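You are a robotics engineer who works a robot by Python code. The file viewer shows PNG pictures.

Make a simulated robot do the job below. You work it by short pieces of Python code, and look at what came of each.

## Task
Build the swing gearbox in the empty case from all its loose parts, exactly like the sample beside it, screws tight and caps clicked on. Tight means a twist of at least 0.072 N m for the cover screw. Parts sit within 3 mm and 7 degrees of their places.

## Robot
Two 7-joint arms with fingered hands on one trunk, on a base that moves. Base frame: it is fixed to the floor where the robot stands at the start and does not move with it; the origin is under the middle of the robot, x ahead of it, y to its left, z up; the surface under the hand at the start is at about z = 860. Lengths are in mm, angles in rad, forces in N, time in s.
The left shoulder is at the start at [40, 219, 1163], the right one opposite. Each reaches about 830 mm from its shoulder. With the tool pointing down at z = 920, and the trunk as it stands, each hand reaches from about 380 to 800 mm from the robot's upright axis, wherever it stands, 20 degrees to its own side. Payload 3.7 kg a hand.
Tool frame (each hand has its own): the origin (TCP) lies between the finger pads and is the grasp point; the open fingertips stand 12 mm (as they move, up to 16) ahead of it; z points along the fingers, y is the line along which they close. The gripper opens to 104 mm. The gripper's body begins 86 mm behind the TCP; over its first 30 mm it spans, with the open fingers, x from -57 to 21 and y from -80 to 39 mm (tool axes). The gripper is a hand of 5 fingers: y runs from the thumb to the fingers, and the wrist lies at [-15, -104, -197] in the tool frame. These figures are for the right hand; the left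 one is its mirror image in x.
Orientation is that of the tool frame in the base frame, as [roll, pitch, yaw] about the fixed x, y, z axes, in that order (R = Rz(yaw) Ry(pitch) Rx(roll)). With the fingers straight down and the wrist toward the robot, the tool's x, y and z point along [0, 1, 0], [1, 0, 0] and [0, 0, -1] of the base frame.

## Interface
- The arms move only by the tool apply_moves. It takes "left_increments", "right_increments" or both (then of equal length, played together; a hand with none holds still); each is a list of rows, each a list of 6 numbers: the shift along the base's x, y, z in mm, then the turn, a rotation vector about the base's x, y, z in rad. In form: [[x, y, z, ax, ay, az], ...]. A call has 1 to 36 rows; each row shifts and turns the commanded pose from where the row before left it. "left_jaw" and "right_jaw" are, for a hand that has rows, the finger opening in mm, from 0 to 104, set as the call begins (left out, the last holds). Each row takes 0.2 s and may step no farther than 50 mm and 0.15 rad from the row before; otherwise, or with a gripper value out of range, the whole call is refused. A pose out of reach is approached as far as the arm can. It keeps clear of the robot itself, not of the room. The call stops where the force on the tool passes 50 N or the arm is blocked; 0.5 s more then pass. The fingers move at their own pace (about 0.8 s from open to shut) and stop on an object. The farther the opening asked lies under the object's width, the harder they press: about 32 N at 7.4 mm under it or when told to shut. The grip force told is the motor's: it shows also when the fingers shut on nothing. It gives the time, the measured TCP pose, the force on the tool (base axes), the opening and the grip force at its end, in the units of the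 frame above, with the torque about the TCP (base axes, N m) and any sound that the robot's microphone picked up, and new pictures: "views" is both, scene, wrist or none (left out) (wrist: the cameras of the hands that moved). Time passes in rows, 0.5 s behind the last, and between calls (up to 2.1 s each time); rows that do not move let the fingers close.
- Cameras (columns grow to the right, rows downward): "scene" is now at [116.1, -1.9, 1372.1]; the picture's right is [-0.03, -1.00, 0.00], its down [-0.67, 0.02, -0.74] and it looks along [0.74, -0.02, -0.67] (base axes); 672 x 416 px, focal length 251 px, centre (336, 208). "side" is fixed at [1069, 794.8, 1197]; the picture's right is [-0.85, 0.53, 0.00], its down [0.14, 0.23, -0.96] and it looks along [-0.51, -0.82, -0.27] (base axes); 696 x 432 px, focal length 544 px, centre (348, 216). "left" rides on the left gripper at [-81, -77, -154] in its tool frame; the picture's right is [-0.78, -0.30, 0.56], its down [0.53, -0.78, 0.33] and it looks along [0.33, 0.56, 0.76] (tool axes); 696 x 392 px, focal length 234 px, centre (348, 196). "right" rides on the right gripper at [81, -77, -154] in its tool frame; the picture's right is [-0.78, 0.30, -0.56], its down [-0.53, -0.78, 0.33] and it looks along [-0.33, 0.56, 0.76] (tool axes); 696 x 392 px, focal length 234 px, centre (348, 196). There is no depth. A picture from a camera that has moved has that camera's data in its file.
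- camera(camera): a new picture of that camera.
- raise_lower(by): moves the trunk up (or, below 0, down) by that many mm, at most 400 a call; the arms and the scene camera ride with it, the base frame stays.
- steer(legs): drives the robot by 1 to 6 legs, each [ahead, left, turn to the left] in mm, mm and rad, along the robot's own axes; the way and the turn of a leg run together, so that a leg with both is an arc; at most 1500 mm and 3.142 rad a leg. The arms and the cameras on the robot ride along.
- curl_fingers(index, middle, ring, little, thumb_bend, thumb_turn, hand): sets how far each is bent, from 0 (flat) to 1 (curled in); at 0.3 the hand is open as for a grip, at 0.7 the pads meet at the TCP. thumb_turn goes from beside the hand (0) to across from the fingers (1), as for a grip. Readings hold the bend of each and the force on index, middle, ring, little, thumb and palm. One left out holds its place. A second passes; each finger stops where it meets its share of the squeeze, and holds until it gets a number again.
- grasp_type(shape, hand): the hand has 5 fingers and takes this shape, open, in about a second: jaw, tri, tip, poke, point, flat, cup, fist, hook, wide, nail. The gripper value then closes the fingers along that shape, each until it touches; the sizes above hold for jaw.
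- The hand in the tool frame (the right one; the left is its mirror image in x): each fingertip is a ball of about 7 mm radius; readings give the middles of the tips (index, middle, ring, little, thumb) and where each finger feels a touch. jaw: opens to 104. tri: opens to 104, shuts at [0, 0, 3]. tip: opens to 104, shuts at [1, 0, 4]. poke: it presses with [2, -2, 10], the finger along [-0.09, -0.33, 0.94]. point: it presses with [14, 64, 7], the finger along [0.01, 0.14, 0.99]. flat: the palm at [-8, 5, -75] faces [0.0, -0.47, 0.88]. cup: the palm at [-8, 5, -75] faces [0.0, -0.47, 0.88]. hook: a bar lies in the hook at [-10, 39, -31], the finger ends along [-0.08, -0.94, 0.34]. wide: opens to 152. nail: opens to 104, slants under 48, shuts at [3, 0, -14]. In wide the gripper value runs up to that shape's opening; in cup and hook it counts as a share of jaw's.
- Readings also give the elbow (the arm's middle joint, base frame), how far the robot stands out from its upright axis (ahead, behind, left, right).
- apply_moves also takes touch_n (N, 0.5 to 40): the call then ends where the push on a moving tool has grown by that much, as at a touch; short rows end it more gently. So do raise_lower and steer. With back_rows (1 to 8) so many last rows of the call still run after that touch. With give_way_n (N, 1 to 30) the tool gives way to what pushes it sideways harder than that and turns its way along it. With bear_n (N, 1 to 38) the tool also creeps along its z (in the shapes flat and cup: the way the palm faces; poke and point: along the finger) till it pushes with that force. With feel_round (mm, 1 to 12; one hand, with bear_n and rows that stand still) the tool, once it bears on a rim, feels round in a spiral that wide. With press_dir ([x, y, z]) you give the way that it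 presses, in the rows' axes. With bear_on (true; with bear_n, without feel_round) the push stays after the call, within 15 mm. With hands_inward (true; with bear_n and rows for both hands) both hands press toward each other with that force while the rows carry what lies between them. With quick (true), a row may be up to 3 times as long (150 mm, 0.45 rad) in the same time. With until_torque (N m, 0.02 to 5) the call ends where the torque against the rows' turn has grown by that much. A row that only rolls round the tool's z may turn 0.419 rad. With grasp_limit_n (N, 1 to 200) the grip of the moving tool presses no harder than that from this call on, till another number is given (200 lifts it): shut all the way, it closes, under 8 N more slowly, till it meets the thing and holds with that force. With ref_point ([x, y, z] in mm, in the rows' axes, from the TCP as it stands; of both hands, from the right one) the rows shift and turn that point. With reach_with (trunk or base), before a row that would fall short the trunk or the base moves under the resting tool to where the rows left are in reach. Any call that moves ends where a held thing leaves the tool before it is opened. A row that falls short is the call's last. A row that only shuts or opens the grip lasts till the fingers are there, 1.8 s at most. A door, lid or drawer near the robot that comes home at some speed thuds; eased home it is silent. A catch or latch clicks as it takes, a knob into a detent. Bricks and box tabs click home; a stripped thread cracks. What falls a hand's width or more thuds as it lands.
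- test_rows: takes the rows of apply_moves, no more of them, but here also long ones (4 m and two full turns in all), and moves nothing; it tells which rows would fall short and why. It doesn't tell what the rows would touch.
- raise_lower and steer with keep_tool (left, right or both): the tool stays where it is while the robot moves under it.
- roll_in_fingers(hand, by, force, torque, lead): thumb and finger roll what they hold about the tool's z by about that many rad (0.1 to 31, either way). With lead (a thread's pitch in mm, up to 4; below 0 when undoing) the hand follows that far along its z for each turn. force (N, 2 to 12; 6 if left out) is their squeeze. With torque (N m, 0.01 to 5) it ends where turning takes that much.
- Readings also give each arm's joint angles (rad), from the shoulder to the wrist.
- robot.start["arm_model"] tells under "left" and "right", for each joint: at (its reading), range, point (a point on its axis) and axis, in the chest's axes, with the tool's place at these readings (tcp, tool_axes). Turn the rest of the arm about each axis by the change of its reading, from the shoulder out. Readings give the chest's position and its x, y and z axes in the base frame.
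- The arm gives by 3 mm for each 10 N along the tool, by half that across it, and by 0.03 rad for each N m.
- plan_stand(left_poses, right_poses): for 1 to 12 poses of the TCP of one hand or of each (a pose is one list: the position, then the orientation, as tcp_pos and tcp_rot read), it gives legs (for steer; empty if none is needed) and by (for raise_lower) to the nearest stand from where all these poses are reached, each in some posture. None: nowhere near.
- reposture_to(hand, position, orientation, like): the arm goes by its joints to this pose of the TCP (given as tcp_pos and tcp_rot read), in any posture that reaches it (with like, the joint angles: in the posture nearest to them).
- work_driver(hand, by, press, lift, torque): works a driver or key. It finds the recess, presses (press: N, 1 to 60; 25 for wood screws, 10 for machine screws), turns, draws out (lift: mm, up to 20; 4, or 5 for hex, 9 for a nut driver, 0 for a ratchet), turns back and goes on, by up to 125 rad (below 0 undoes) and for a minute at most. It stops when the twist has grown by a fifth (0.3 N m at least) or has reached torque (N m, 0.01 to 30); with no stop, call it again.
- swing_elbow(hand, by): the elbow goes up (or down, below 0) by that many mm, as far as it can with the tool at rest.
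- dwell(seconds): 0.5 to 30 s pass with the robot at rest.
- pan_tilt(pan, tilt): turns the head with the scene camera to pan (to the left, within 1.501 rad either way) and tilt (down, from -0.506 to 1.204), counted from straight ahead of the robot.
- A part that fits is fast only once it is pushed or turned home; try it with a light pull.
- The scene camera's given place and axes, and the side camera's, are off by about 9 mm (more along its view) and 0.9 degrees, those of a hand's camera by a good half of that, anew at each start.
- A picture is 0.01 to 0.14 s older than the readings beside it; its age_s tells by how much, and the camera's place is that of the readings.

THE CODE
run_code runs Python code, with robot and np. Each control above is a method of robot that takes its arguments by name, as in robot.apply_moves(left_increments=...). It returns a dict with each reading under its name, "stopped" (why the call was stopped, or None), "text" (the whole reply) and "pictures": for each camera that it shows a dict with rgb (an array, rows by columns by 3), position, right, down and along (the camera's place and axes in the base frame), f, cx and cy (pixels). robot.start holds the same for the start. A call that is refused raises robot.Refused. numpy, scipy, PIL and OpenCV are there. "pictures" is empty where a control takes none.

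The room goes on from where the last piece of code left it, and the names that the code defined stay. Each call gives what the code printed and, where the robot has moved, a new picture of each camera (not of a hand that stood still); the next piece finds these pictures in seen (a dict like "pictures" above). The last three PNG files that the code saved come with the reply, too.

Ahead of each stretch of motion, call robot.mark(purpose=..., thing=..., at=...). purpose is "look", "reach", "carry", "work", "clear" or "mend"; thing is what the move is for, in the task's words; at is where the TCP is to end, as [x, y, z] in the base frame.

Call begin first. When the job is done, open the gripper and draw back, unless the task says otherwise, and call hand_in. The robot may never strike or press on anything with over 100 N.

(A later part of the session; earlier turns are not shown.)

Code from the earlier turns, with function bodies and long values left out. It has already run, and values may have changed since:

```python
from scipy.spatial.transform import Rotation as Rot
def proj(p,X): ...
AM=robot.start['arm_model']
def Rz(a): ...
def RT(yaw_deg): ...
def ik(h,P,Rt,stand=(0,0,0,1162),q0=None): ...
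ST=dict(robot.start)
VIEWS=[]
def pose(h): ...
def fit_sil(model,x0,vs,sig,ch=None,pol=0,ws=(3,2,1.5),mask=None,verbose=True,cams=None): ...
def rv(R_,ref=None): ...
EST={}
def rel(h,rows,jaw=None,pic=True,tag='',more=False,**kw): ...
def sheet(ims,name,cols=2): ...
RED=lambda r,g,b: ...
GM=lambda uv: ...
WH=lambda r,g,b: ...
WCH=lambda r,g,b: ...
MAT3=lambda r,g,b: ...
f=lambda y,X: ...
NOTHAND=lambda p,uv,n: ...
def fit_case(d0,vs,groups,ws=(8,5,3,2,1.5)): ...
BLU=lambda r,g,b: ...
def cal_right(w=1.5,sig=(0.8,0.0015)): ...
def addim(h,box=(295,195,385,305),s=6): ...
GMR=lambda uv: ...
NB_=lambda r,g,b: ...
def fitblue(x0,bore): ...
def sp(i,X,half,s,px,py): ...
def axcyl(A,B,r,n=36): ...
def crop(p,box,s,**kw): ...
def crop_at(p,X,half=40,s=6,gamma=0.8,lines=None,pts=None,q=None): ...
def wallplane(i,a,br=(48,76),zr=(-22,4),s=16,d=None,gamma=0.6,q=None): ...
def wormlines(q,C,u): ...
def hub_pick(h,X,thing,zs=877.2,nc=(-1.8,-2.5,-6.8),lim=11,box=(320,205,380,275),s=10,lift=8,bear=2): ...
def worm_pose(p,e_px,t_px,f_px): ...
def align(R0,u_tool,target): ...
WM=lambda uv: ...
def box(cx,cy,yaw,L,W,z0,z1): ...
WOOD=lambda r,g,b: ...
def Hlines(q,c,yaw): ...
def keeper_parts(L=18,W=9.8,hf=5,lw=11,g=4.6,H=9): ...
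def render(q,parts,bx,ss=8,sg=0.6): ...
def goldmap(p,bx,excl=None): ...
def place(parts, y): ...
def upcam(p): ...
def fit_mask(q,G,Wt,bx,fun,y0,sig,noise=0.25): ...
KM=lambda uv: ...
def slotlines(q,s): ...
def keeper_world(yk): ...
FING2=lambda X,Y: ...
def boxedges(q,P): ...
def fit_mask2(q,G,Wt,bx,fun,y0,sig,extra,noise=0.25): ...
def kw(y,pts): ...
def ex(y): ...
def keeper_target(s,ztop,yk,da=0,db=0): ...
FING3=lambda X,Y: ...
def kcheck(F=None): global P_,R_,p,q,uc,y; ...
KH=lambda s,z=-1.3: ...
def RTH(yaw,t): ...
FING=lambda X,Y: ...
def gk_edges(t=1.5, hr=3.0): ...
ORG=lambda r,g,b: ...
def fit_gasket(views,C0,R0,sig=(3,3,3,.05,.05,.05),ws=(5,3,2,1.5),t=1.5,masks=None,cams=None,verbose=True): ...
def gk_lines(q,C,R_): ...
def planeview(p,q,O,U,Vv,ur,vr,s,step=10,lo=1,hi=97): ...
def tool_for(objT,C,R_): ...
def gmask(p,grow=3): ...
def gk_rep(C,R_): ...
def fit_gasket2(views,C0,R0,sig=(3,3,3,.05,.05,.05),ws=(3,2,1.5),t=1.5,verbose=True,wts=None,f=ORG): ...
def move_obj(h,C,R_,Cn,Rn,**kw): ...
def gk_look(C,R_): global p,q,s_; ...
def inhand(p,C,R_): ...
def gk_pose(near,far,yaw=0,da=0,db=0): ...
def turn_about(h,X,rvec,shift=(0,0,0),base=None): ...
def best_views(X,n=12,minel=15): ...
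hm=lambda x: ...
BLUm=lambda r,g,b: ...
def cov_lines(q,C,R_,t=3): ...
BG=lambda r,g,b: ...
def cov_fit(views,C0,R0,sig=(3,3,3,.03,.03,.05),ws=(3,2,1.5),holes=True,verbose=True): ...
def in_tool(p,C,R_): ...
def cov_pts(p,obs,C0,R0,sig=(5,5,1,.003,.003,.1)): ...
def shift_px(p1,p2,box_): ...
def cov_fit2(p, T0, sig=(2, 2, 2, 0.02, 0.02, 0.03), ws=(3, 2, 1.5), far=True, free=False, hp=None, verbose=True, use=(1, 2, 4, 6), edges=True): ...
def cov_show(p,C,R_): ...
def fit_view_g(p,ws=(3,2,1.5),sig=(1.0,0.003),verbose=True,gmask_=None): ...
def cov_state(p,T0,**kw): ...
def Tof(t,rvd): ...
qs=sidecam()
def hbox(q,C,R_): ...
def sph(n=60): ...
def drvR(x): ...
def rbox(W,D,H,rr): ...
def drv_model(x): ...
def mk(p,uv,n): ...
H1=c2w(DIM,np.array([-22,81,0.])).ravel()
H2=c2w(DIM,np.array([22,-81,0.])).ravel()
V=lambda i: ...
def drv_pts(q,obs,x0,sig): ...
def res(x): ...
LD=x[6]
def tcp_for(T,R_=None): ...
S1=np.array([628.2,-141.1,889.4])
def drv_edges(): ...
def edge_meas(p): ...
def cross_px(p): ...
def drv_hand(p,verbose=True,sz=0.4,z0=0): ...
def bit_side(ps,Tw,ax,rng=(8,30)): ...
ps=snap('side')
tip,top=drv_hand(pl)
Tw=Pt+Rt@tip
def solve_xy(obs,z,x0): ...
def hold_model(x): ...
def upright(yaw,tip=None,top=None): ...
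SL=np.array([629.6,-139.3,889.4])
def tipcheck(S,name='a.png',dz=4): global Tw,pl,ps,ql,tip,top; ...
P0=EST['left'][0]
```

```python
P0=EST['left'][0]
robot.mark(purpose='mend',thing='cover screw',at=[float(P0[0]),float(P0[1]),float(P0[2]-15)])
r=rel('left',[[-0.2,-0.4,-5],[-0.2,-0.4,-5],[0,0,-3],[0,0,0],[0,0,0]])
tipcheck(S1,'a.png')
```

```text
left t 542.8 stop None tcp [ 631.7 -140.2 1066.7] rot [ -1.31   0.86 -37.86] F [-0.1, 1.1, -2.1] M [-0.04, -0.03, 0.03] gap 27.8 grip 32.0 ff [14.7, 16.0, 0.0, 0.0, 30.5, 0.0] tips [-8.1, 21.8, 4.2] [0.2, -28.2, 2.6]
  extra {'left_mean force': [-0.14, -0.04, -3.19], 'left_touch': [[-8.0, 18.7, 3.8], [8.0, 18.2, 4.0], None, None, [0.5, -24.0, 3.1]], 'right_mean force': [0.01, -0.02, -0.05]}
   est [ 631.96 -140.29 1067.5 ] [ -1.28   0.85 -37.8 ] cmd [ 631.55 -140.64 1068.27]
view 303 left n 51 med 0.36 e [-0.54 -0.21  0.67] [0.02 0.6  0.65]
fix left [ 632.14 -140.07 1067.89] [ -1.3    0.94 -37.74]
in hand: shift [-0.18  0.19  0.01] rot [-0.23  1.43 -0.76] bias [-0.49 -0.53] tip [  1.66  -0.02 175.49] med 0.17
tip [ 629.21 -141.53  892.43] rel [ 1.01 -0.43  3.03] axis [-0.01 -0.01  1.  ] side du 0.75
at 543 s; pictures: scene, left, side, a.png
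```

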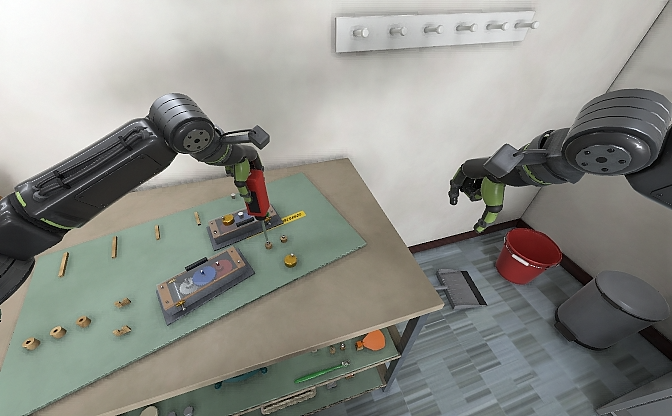

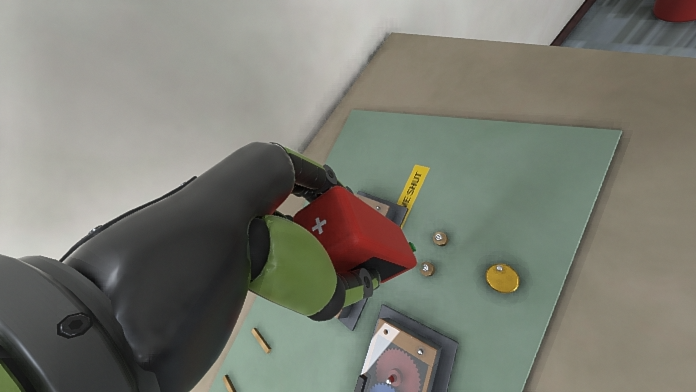

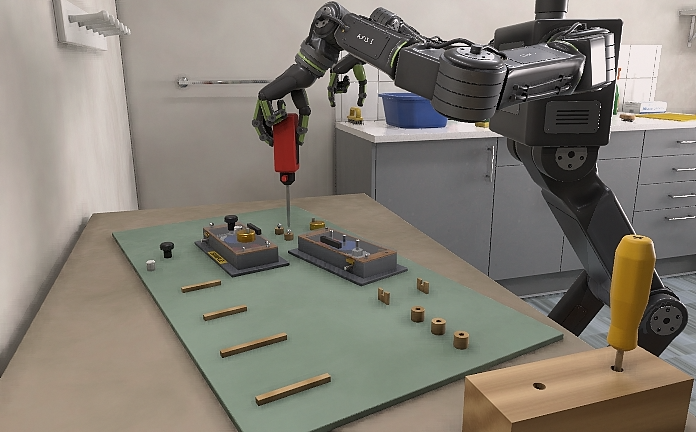

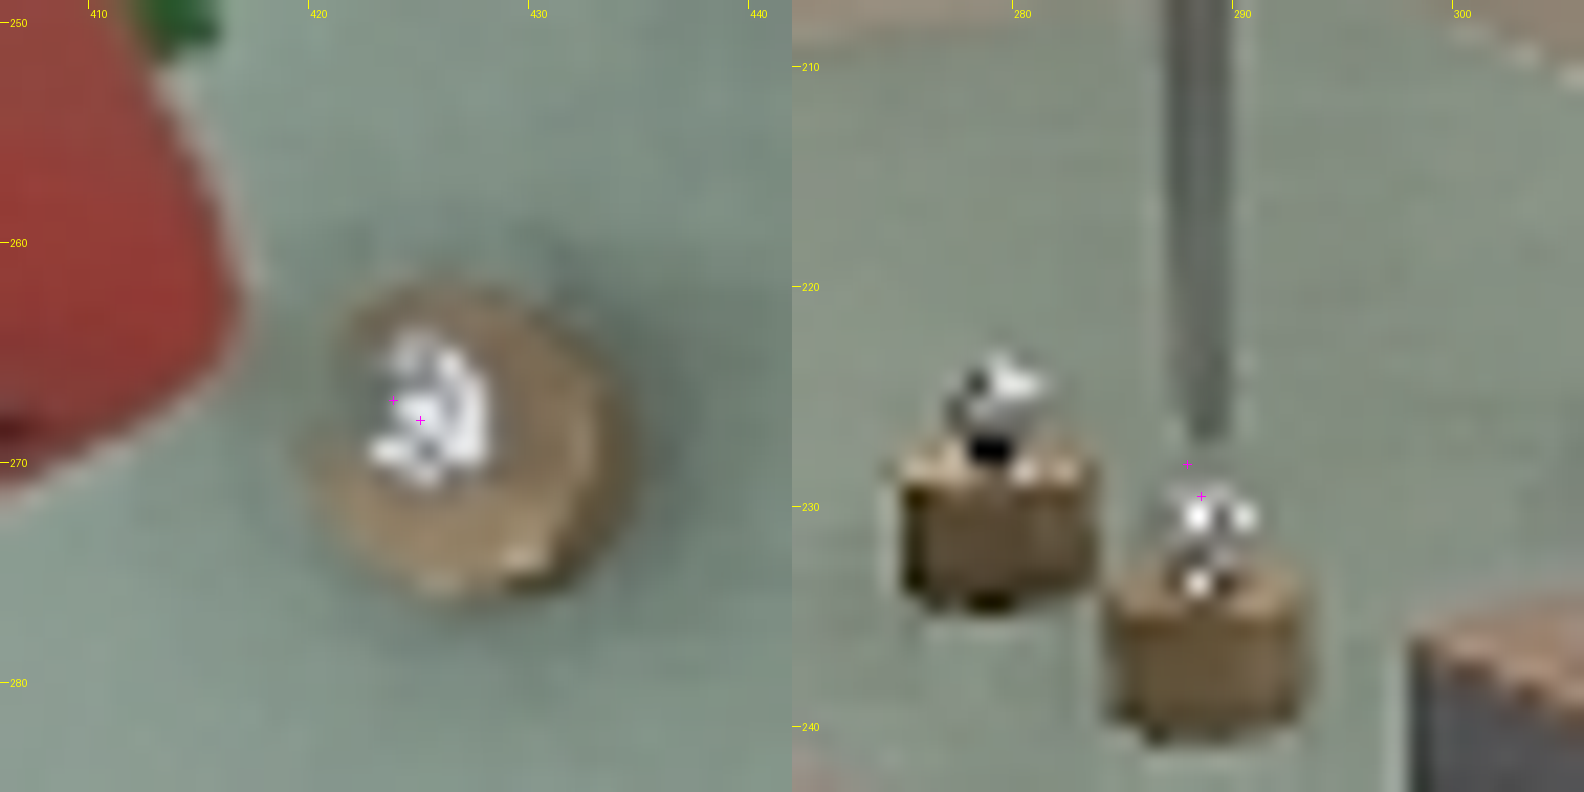

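```python
P0=EST['left'][0]
robot.mark(purpose='mend',thing='cover screw',at=[float(P0[0]),float(P0[1]),float(P0[2]-8)])
r=rel('left',[[0,0,-2],[0,0,-1.5]]+[[0,0,0]]*8,bear_n=2,press_dir=[0,0,-1])
tipcheck(S1,'a.png')
r=rel('left',[[0,0,0]]*5,bear_n=7,press_dir=[0,0,-1])
tipcheck(S1,'b.png')
```

```text
left t 545.0 stop None tcp [ 631.5 -139.  1059.6] rot [ -1.44   0.84 -37.69] F [-0.4, 0.5, -0.6] M [-0.02, -0.02, -0.01] gap 27.9 grip 32.6 ff [14.7, 16.0, 0.1, 0.1, 30.6, 0.1] tips [-8.1, 21.8, 4.2] [0.2, -28.2, 2.6]
  extra {'left_mean force': [0.01, 0.04, -1.81], 'left_touch': [[-8.1, 17.9, 3.7], [7.7, 17.3, 3.9], None, None, [0.1, -24.1, 3.2]], 'right_mean force': [0.07, 0.01, 0.03]}
   est [ 631.59 -140.55 1059.58] [ -1.39   0.86 -37.74] cmd [ 632.14 -140.07 1064.39]
view 305 left n 48 med 0.14 e [0.27 1.08 0.6 ] [ 1.33 -0.33  0.43]
fix left [ 632.   -140.79 1060.22] [ -1.27   0.89 -37.76]
in hand: shift [-0.18  0.21 -0.13] rot [-0.11  1.36 -0.78] bias [-0.53 -0.47] tip [  1.46  -0.34 175.35] med 0.19
tip [ 628.86 -142.16  884.89] rel [ 0.66 -1.06 -4.51] axis [-0.01 -0.01  1.  ] side du 0.61
left t 546.2 stop None tcp [ 631.3 -139.2 1059.4] rot [ -1.48   0.73 -37.75] F [-0.4, 0.2, 3.3] M [0.02, -0.01, 0.02] gap 27.9 grip 32.3 ff [14.8, 16.1, 0.1, 0.0, 31.1, 0.0] tips [-8.1, 21.8, 4.2] [-0.8, -28.0, 2.7]
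  extra {'left_mean force': [-0.05, 0.2, 2.71], 'left_touch': [[-7.7, 18.3, 4.6], [8.2, 18.0, 3.5], None, None, [-0.6, -24.2, 3.6]], 'right_mean force': [-0.24, 0.17, -0.09]}
   est [ 631.64 -140.79 1059.73] [ -1.37   0.81 -37.76] cmd [ 632.   -140.79 1060.22]
view 307 left n 48 med 0.19 e [0.19 0.95 0.97] [ 1.45 -0.41  0.19]
fix left [ 631.76 -141.22 1060.43] [ -1.32   0.78 -37.74]
in hand: shift [-0.16  0.25 -0.22] rot [-0.11  1.46 -0.96] bias [-0.48 -0.46] tip [  1.78  -0.31 175.26] med 0.2
tip [ 629.11 -142.63  885.19] rel [ 0.91 -1.53 -4.21] axis [-0.01 -0.01  1.  ] side du 0.78
at 547 s; pictures: scene, left, side, a.png, b.png
```

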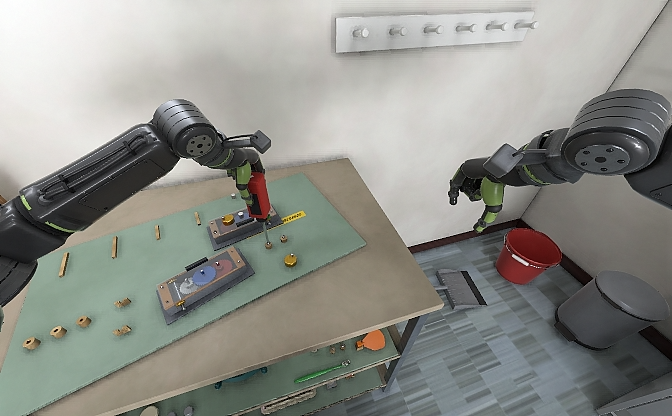

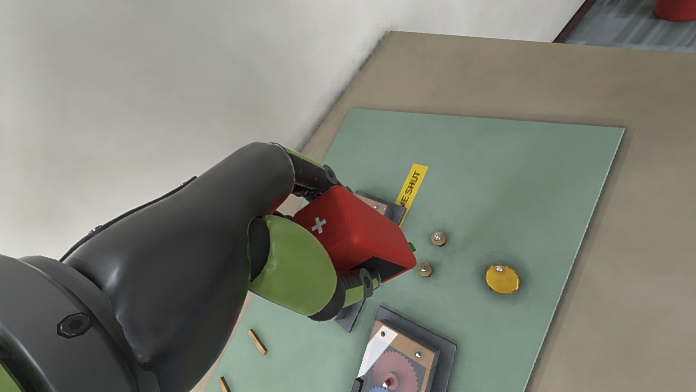

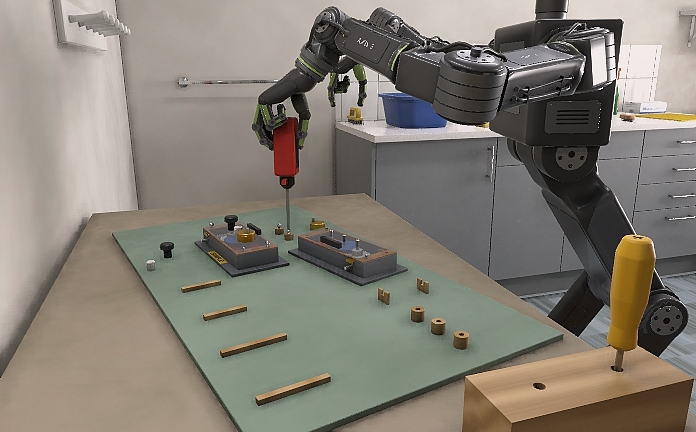

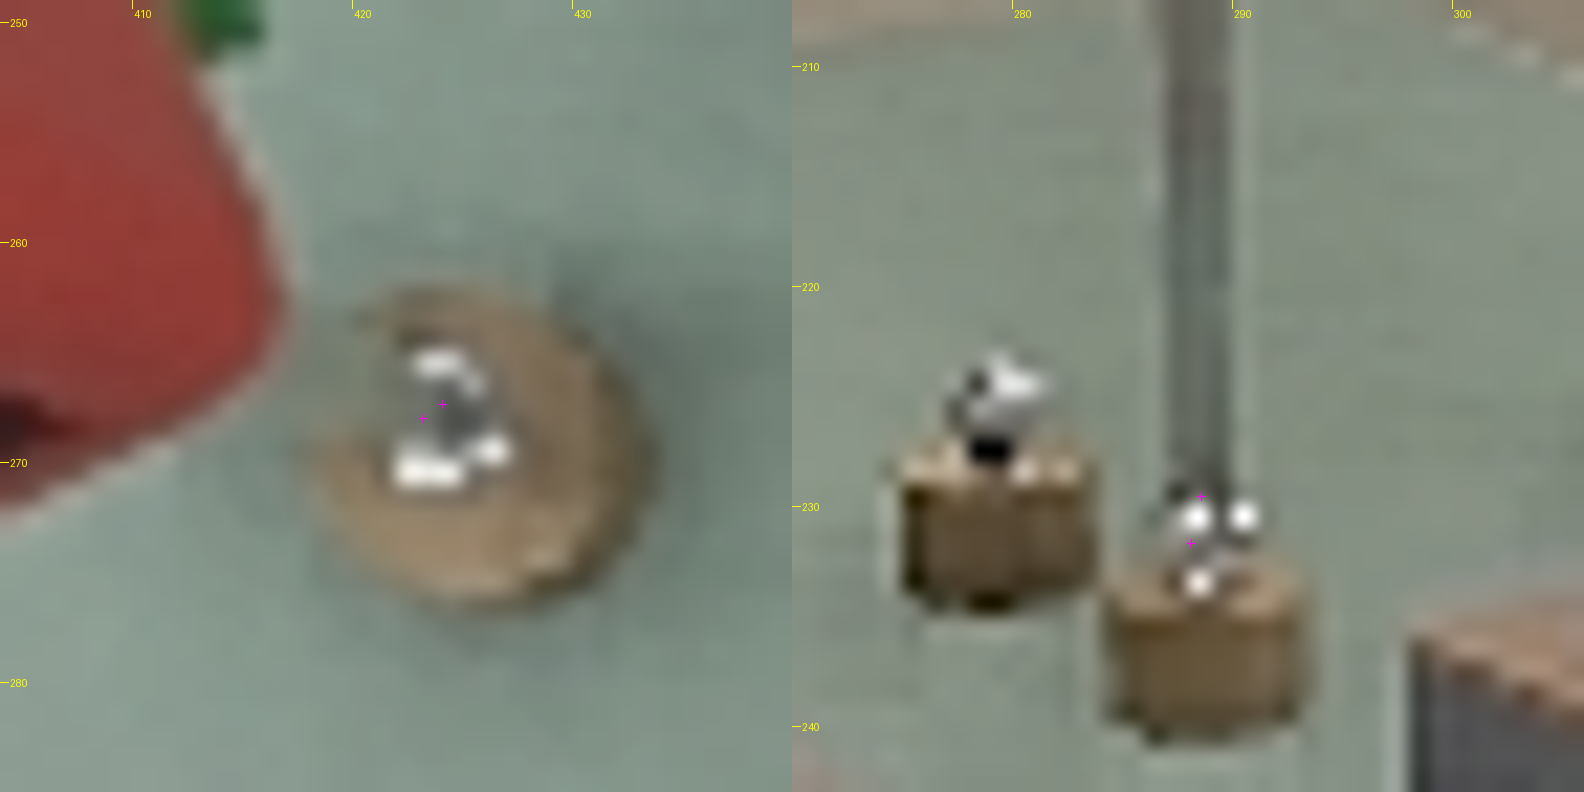

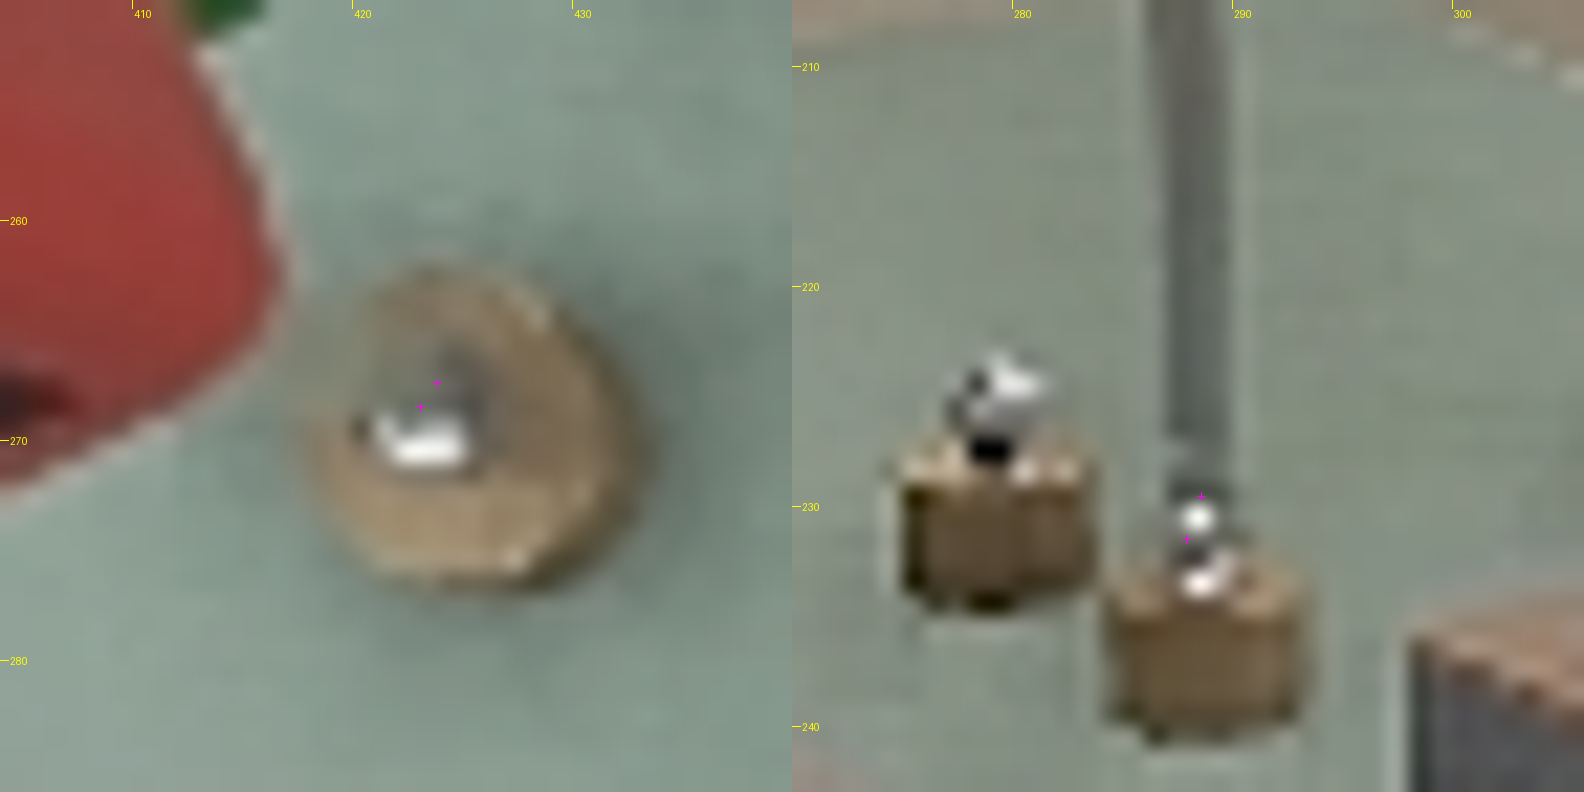

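```python
def side_body(ps,Tw,ax,yaw):
    # body outline in the side picture; free: sideways shift of top and tip, height
    rt=np.array(qs['right']); rt[2]=0; rt/=np.linalg.norm(rt)
    def mdl(z):
        T=Tw+rt*z[0]+[0,0,z[1]]; a=ax+rt*z[2]; a/=np.linalg.norm(a); R_=Rot.from_rotvec(np.cross([0,0,1.],a)).as_matrix()@Rz(np.radians(yaw))
        return (rbox(42+z[3],40+z[3],108+z[3],5)+[0,0,LD-54])@R_.T+T
    v0=proj(qs,Tw+ax*(LD-65))[0][1]
    return fit_sil(mdl,[0,0,0,0],[ps],[3,3,.02,.7],ch=RED,pol=-1,cams=[qs],mask=lambda p,uv,n: uv[:,1]<v0)
Pt,Rt=EST['left']; ax=Rt@(top-tip)/LD
z=side_body(ps,np.r_[S1[:2],Tw[2]],ax,-40.5); print('tip z',Tw[2]+z[1])
sv=[p for p in VIEWS[-30:] if p['cam']=='side']; print([p['id'] for p in sv])
for p in sv[-7:]: print(p['id'],shift_px(ps,p,(272,158,302,192)))
sheet([crop(p,(276,165,302,242),11) for p in sv[-7:]],'a.png',7)
```

```text
[ 0.01  0.01 -0.   -1.18] n 40 med px 0.11
tip z 885.2005416884161
[279, 281, 283, 285, 287, 289, 291, 293, 296, 298, 300, 302, 304, 306, 308]
296 [-0.38 -2.96]
298 [-0.24  0.41]
300 [0.16 0.16]
302 [  0.02 -10.54]
304 [ 0.31 -3.74]
306 [ 0.07 -0.03]
308 [ 0. -0.]
at 547 s; pictures: none, as the robot has not moved
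```

```python
P0=EST['left'][0]
robot.mark(purpose='carry',thing='cover screw',at=[float(P0[0]),float(P0[1]),float(P0[2]+6)])
r=rel('left',[[0,0,1.5],[0,0,1.5],[0,0,1.5],[0,0,1.5],[0,0,1.5],[0,0,1.5],[0,0,0],[0,0,0]])
tipcheck(S1,'a.png',dz=6)
sv=[p for p in VIEWS[-30:] if p['cam']=='side']
sheet([crop(p,(276,205,302,242),14) for p in (sv[-4],sv[-2],sv[-1])],'b.png',3)
```

```text
left t 548.7 stop None tcp [ 632.4 -139.  1064.3] rot [ -1.44   0.84 -37.69] F [-0.7, 0.5, -2.5] M [0.03, -0.02, 0.01] gap 27.8 grip 32.0 ff [14.7, 15.8, 0.0, 0.0, 30.5, 0.0] tips [-8.1, 21.8, 4.2] [-0.1, -28.5, 3.4]
  extra {'left_mean force': [-0.01, -0.05, -3.16], 'left_touch': [[-7.7, 17.7, 4.0], [8.6, 18.1, 3.8], None, None, [0.0, -24.1, 2.3]], 'right_mean force': [-0.14, 0.09, -0.41]}
   est [ 632.89 -139.93 1064.19] [ -1.38   0.83 -37.73] cmd [ 631.76 -141.22 1069.43]
view 309 left n 51 med 0.19 e [-0.95  0.64  1.21] [1.2  0.67 0.21]
fix left [ 632.33 -140.02 1065.25] [ -1.26   0.88 -37.76]
in hand: shift [-0.18  0.18 -0.02] rot [-0.22  1.5  -0.73] bias [-0.45 -0.49] tip [  1.89  -0.04 175.45] med 0.18
tip [ 629.73 -141.23  889.8 ] rel [ 1.53 -0.13  0.4 ] axis [-0.01 -0.01  1.  ] side du 0.87
at 549 s; pictures: scene, left, side, a.png, b.png
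```

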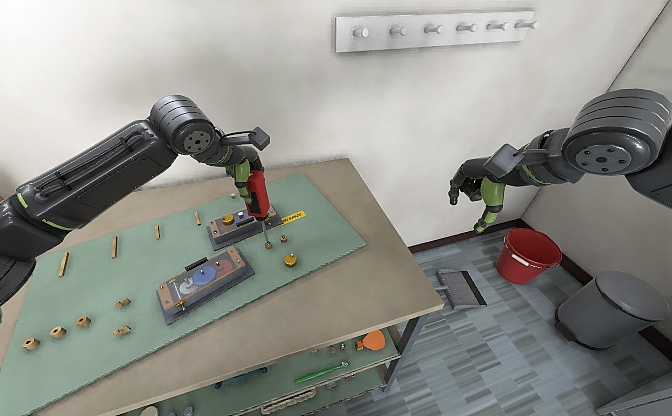

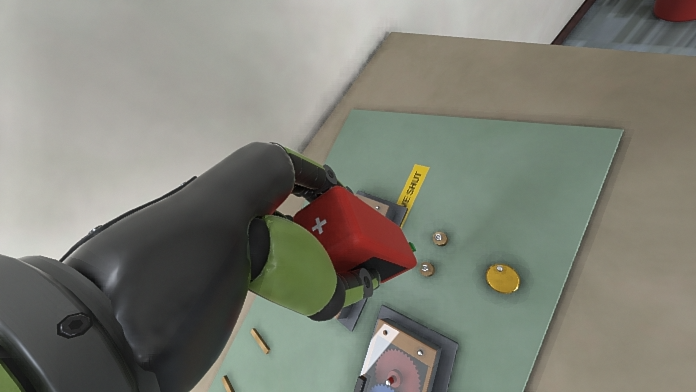

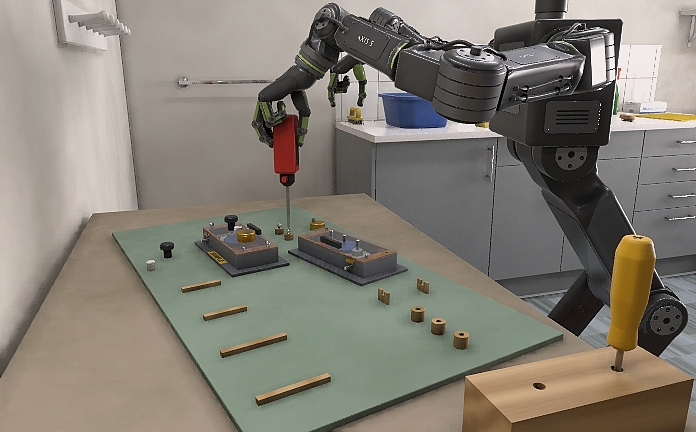

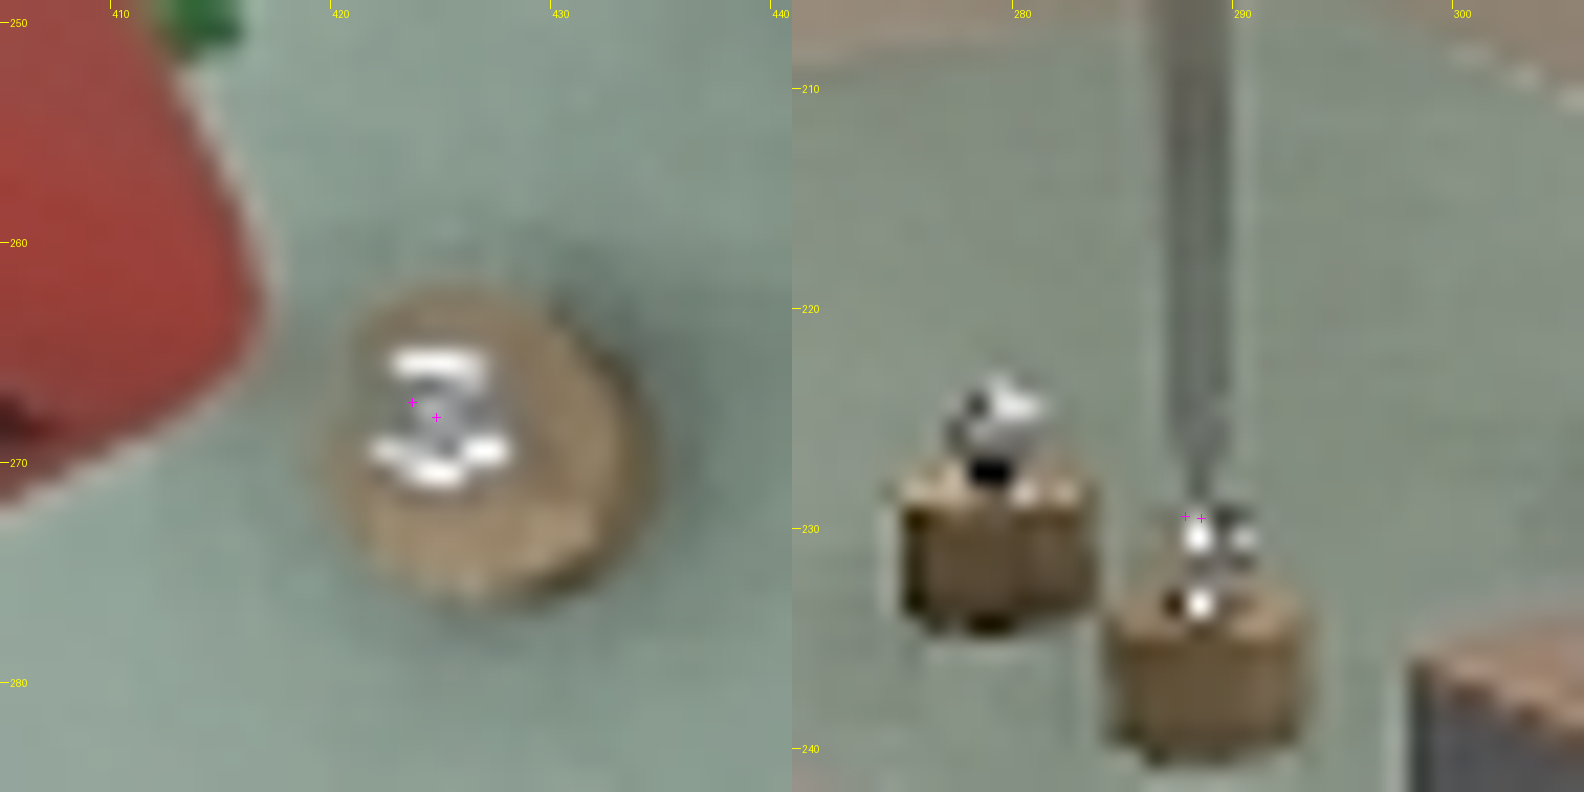

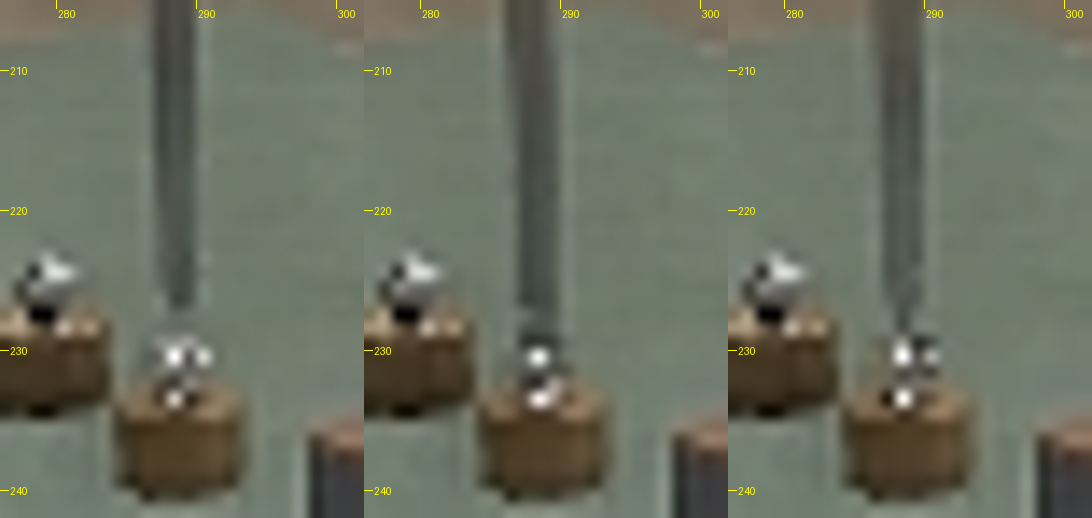

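```python
P0=EST['left'][0]
robot.mark(purpose='mend',thing='cover screw',at=[float(P0[0]),float(P0[1]),float(P0[2]-5)])
r=rel('left',[[0,0,-2]]+[[0,0,0]]*7,bear_n=14,press_dir=[0,0,-1])
print(r['text'][-260:])
tipcheck(S1,'a.png')
```

```text
left t 550.5 stop None tcp [ 632.3 -140.8 1059.2] rot [ -1.56   0.31 -37.74] F [0.0, 0.4, 10.8] M [0.07, 0.09, 0.01] gap 27.8 grip 32.3 ff [15.1, 16.6, 0.0, 0.0, 32.1, 0.0] tips [-7.8, 20.7, 4.1] [0.2, -27.5, 2.6]
  extra {'left_mean force': [-0.17, 0.1, 9.71], 'left_touch': [[-7.8, 17.5, 3.9], [7.5, 17.4, 4.1], None, None, [-0.1, -23.7, 3.8]], 'right_mean force': [0.03, 0.01, -0.02]}
   est [ 632.33 -140.02 1063.25] [ -1.26   0.88 -37.76] cmd [ 632.33 -140.02 1063.25]
up): [-445.0, 27.0]
robot x, y, heading: [50.6, 1.1, -0.519]
stands out: [634.0, 313.0, 490.0, 581.0]
chest position: [52.5, -1.1, 1203.8]
chest axes: [[0.8676, -0.4973, -0.001], [0.4973, 0.8676, 0.0009], [0.0004, -0.0012, 1.0]]
head pan, tilt: [-0.031, 0.733]
view 311 left n 49 med 0.37 e [ 0.9  -0.58  0.56] [-0.52 -1.46 -0.92]
fix left [ 631.87 -142.   1059.49] [ -1.67   0.38 -37.83]
in hand: shift [-0.08  0.34 -0.47] rot [ 0.27  1.77 -0.71] bias [-0.44 -0.44] tip [  2.8   -1.35 174.97] med 0.21
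tip [ 629.82 -143.31  884.52] rel [ 1.62 -2.21 -4.88] axis [-0.01 -0.01  1.  ] side du 1.04
at 551 s; pictures: scene, left, side, a.png
```

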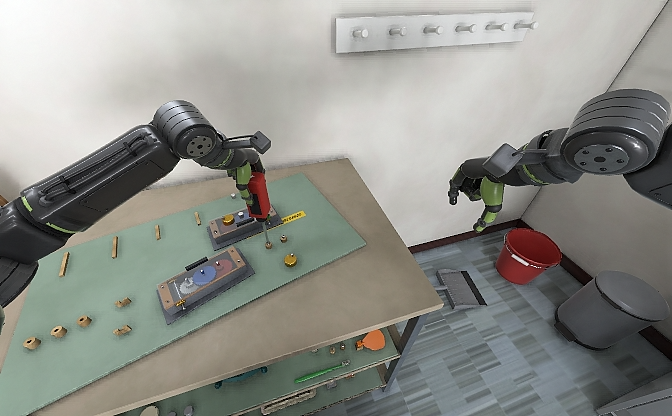

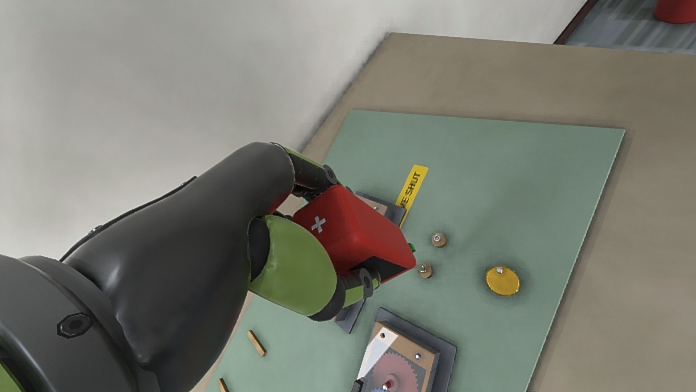

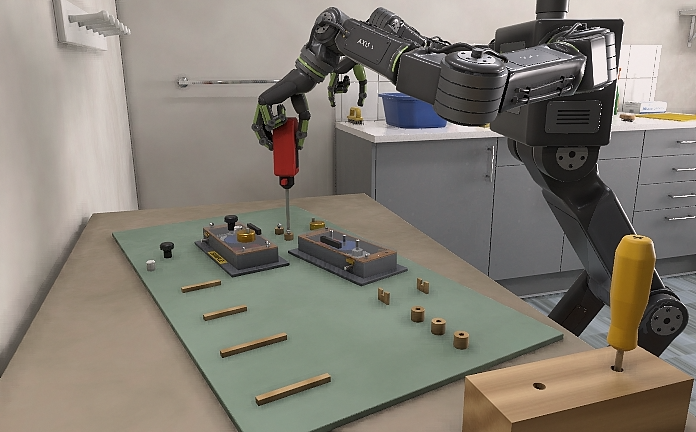

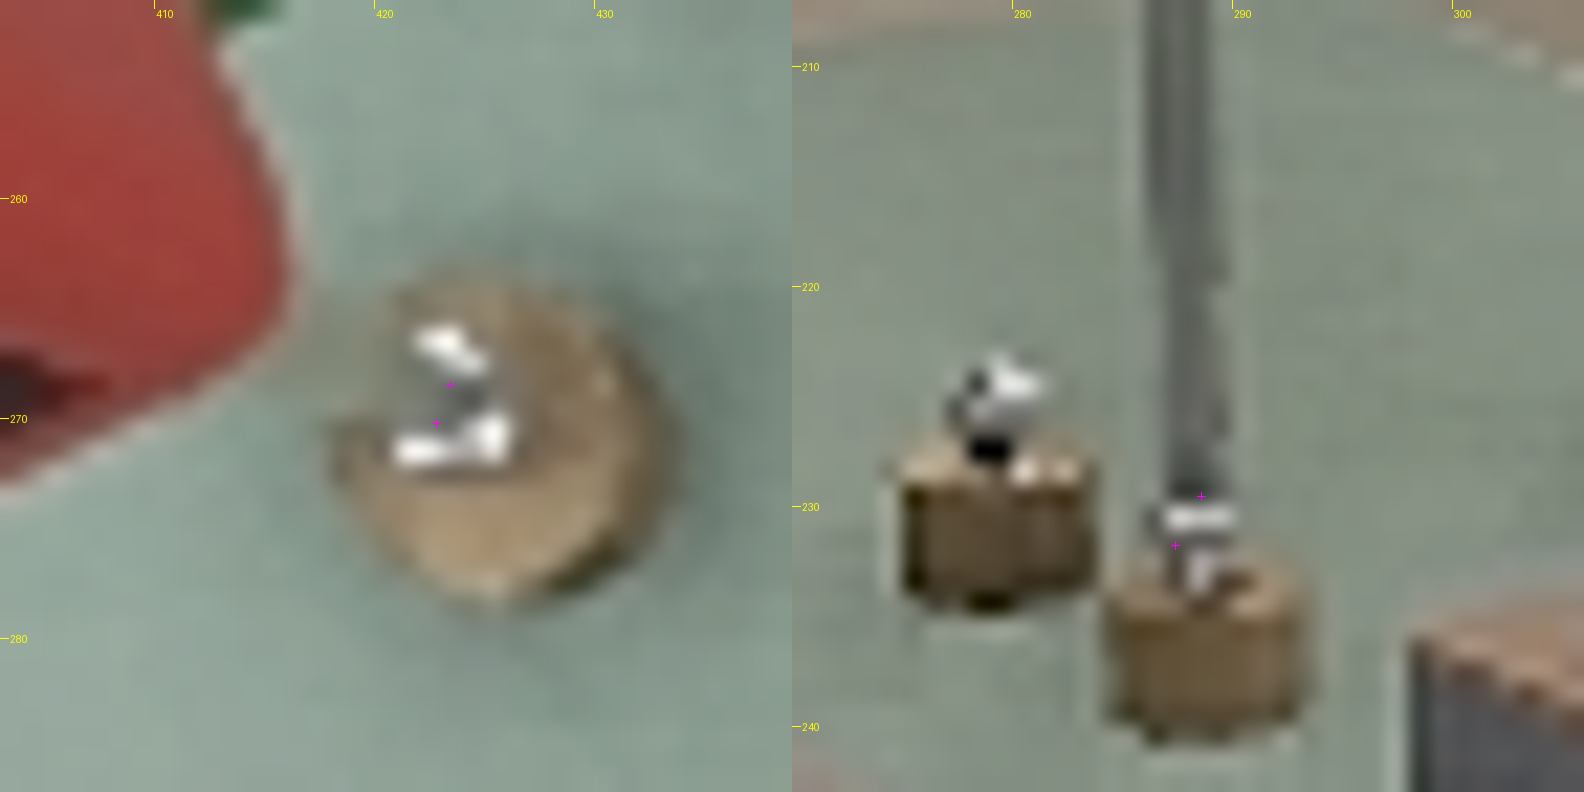

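```python
P0=EST['left'][0]
robot.mark(purpose='mend',thing='cover screw',at=[float(P0[0]),float(P0[1]),float(P0[2]+20)])
r=rel('left',[[0,0,2],[0,0,2.5],[0,0,2.5],[0,0,3],[0,0,3],[0,0,4],[0,0,4],[0,0,4],[0,0,0]])
print([l for l in r['text'].split('\n') if 'sound' in l or 'hear' in l])
tipcheck(S1,'a.png',dz=8)
```

```text
left t 553.1 stop None tcp [ 630.5 -139.9 1074.4] rot [ -1.29   0.73 -37.86] F [0.0, -0.4, -2.6] M [-0.01, -0.01, 0.01] gap 27.6 grip 31.7 ff [15.5, 15.5, 0.0, 0.1, 31.1, 0.1] tips [-8.1, 22.0, 3.6] [0.2, -27.5, 2.6]
  extra {'left_touch': [[-8.2, 18.4, 4.2], [8.9, 17.8, 4.2], None, None, [-0.2, -24.3, 2.2]]}
   est [ 630.36 -140.1  1074.49] [ -1.33   0.79 -37.8 ] cmd [ 631.87 -142.   1084.49]
[]
view 313 left n 50 med 0.25 e [1.14 0.04 1.29] [ 0.68 -1.87 -0.8 ]
fix left [ 631.65 -140.24 1076.07] [ -1.3    0.77 -37.79]
in hand: shift [ 0.28  0.26 -0.07] rot [ 0.01  1.36 -1.47] bias [-0.46 -0.47] tip [  1.93  -0.72 175.41] med 0.21
tip [ 628.81 -141.21  900.67] rel [ 0.61 -0.11 11.27] axis [-0.01 -0.01  1.  ] side du 0.62
at 553 s; pictures: scene, left, side, a.png
```

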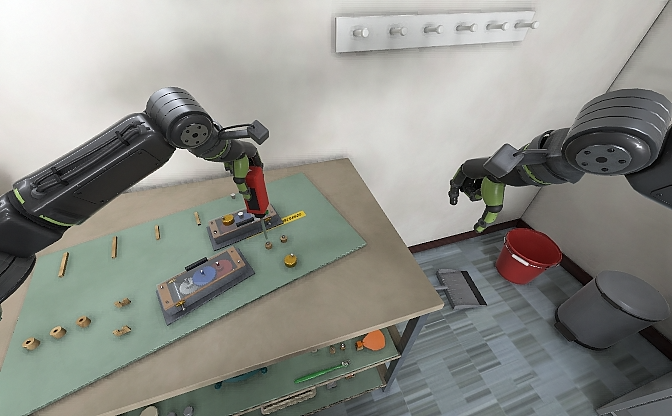

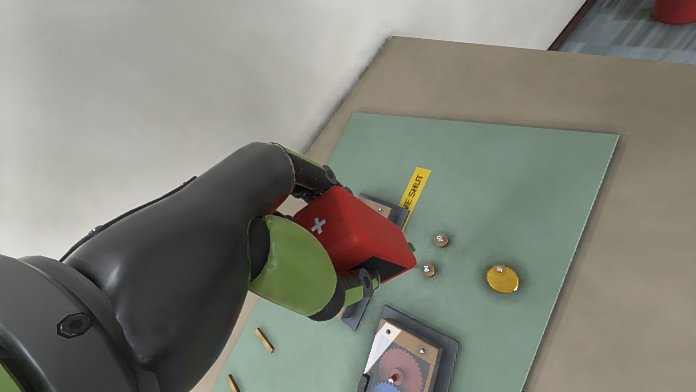

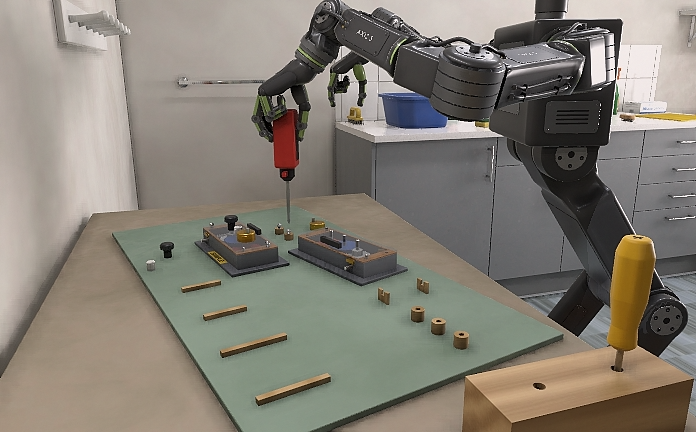

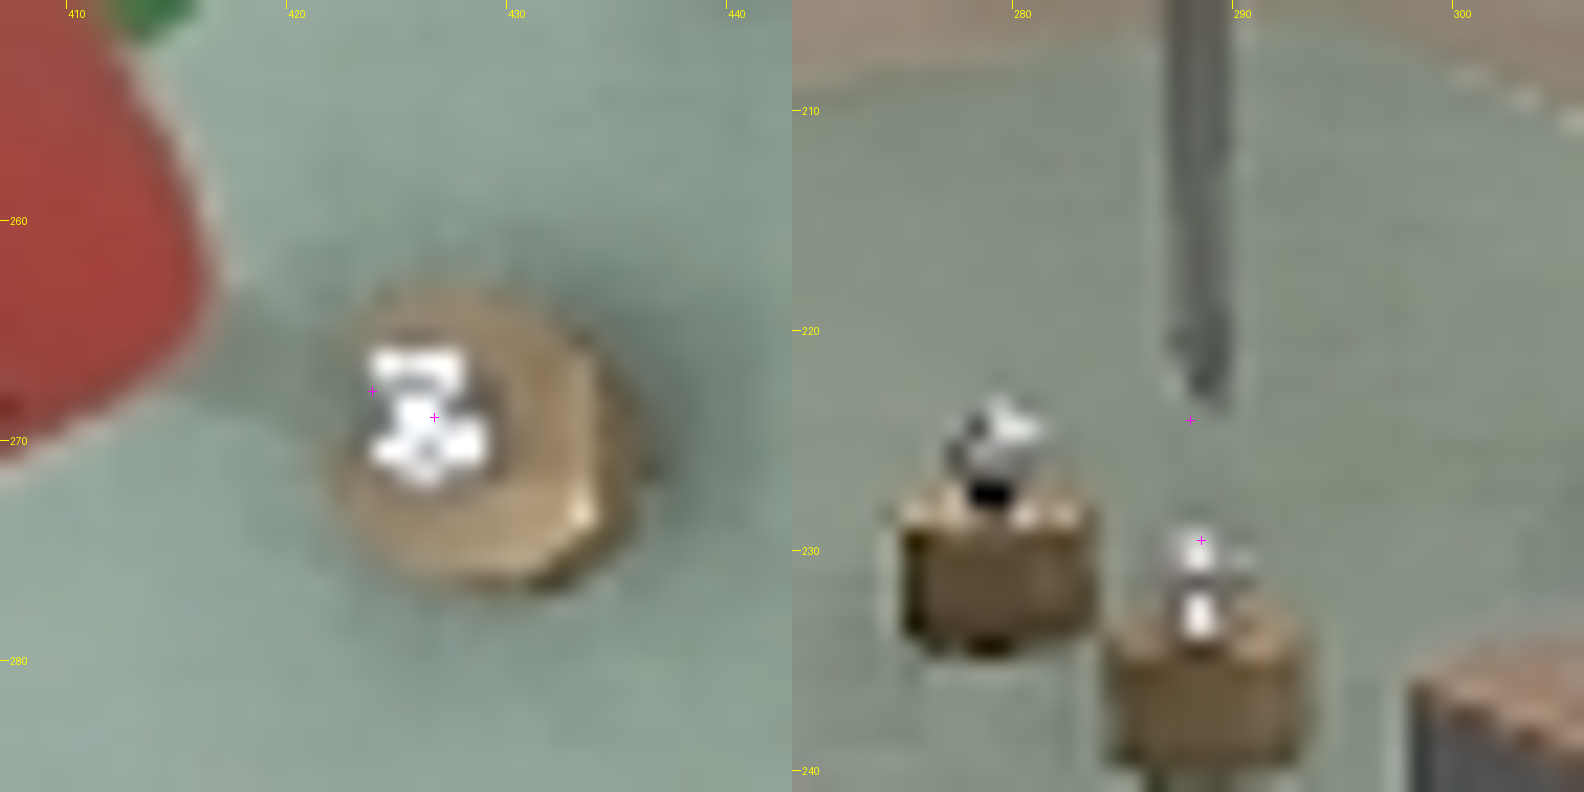

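```python
print([(p['id'],p['cam'],p['tag']) for p in VIEWS if p['tag']][:80])
qr=np.array(ST['right_joint angles']); print(AM['right']['range'], pose('right')[0], rv(pose('right')[1]))
for cz in (1204,1150):
    for nm,P_ in (('S1',(628,-141,890)),('S2',(628,-186,890)),('H2',(H2[0],H2[1],920)),('H1',(H1[0],H1[1],920))):
        for yw in (0,15,30):
            e,q=ik('right',P_,RT(yw),stand=(52,-1,-29.8,cz),q0=qr); print(cz,nm,yw,round(e,1),q.round(2))
```

```text
[(0, 'scene', 'start'), (1, 'side', 'start'), (2, 'left', 'start'), (3, 'right', 'start'), (4, 'scene', 'steer'), (5, 'left', 'A'), (6, 'right', 'A'), (7, 'left', 'b3 high'), (8, 'left', 'b3 low'), (9, 'left', 'b3 low rest'), (10, 'left', 'b3 down'), (11, 'left', 'b3 shut'), (12, 'left', 'b3 up'), (14, 'left', 'nail hover'), (17, 'left', 'tip hover'), (19, 'left', 'b3 down2'), (20, 'left', 'b3 shut2'), (22, 'left', 'b3 lift2'), (24, 'left', 'b3 let go'), (26, 'left', 'nail hover2'), (28, 'left', 'nail down'), (29, 'left', 'nail shut'), (30, 'left', 'nail lift'), (31, 'left', 'over hub'), (33, 'left', 'on hub'), (35, 'left', 'tip over hub'), (37, 'left', 'at hub bushing'), (38, 'left', 'tip shut'), (40, 'left', 're-open'), (41, 'left', 'tip shut'), (42, 'left', 'tip lift'), (44, 'left', 'over ring2'), (46, 'left', 'nail over dropped'), (48, 'left', 'nail down'), (49, 'left', 'nail shut'), (50, 'left', 'nail lift'), (51, 'left', 'over ring2'), (53, 'left', 'on ring2'), (54, 'left', 'ring2 released'), (55, 'left', 'press ring2'), (56, 'left', 'nail over b2'), (57, 'left', 'nail down'), (58, 'left', 'nail shut'), (59, 'left', 'nail lift'), (60, 'left', 'over ring2 b2'), (61, 'left', 'stack b2'), (62, 'left', 'tip over stack'), (63, 'left', 'at stack'), (64, 'left', 'tip shut b2'), (65, 'left', 'over ring3'), (66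, 'left', 'on ring3'), (67, 'left', 'ring3 released'), (68, 'left', 'nail over b1'), (69, 'left', 'nail down'), (70, 'left', 'nail shut'), (71, 'left', 'nail lift'), (72, 'left', 'over ring2 b1'), (73, 'left', 'stack b1'), (74, 'left', 'tip over stack'), (75, 'left', 'at stack'), (76, 'left', 'tip shut b1'), (77, 'left', 'over ring1'), (78, 'left', 'on ring1'), (79, 'left', 'ring1 released'), (80, 'left', 'nail over s3'), (81, 'left', 'at s3'), (82, 'left', 'shut s3'), (84, 'left', 's3 up'), (86, 'left', 'shaft over ring3'), (88, 'left', 'shaft in'), (90, 'left', 'shaft released'), (91, 'left', 'nail over shaft'), (92, 'left', 'at shaft'), (93, 'left', 'shut shaft'), (94, 'left', 'shaft over ring'), (96, 'left', 'shaft in'), (98, 'left', 'shaft released'), (99, 'left', 'nail over shaft'), (100, 'left', 'at shaft'), (101, 'left', 'shut shaft')]
[[-1.15192, 2.96706], [-0.40143, 2.56563], [-2.56563, 2.56563], [0.03491, 2.51327], [-2.86234, 2.86234], [-2.00713, 2.00713], [-3.00197, 3.00197]] [ 312.1 -439.3 1105.7] [ -0.19  -0.12 -16.95]
1204 S1 0 0.0 [ 1.32 -0.16 -1.59  0.93  0.94 -0.93  0.75]
1204 S1 15 0.0 [ 1.31 -0.13 -1.54  0.88  1.14 -0.83  0.33]
1204 S1 30 0.0 [ 1.28 -0.16 -1.43  0.75  1.35 -0.85 -0.18]
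1204 S2 0 0.0 [ 1.33 -0.07 -1.57  0.95  0.98 -0.9   0.67]
1204 S2 15 0.0 [ 1.31 -0.05 -1.51  0.89  1.19 -0.83  0.22]
1204 S2 30 0.0 [ 1.27 -0.09 -1.39  0.74  1.4  -0.87 -0.3 ]
1204 H2 0 7.1 [ 1.35 -0.35 -1.57  0.85  0.9  -1.01  0.84]
1204 H2 15 0.2 [ 1.37 -0.35 -1.57  0.76  1.12 -0.88  0.45]
1204 H2 30 1.2 [ 1.38 -0.35 -1.57  0.67  1.41 -0.82 -0.01]
1204 H1 0 66.6 [ 1.23 -0.35 -1.57  1.28  0.63 -1.19  1.2 ]
1204 H1 15 51.8 [ 1.25 -0.35 -1.57  1.23  0.75 -1.05  0.93]
1204 H1 30 42.6 [ 1.28 -0.35 -1.57  1.16  0.93 -0.92  0.59]
1150 S1 0 0.0 [ 1.42 -0.14 -1.56  1.    1.01 -1.01  0.75]
1150 S1 15 0.0 [ 1.4  -0.11 -1.51  0.96  1.18 -0.93  0.35]
1150 S1 30 0.0 [ 1.37 -0.13 -1.41  0.84  1.37 -0.93 -0.12]
1150 S2 0 0.0 [ 1.42 -0.05 -1.54  1.02  1.04 -0.99  0.67]
1150 S2 15 0.0 [ 1.4  -0.03 -1.48  0.96  1.22 -0.92  0.25]
1150 S2 30 0.0 [ 1.36 -0.06 -1.37  0.83  1.41 -0.95 -0.22]
1150 H2 0 4.4 [ 1.48 -0.35 -1.57  0.88  1.03 -1.06  0.84]
1150 H2 15 0.0 [ 1.46 -0.33 -1.51  0.82  1.17 -0.97  0.45]
1150 H2 30 0.0 [ 1.43 -0.34 -1.43  0.72  1.34 -0.95  0.01]
1150 H1 0 66.7 [ 1.42 -0.35 -1.57  1.31  0.81 -1.21  1.24]
1150 H1 15 51.4 [ 1.43 -0.35 -1.57  1.26  0.91 -1.07  0.96]
1150 H1 30 41.6 [ 1.44 -0.35 -1.57  1.2   1.08 -0.94  0.62]
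at 553 s; pictures: none, as the robot has not moved
```

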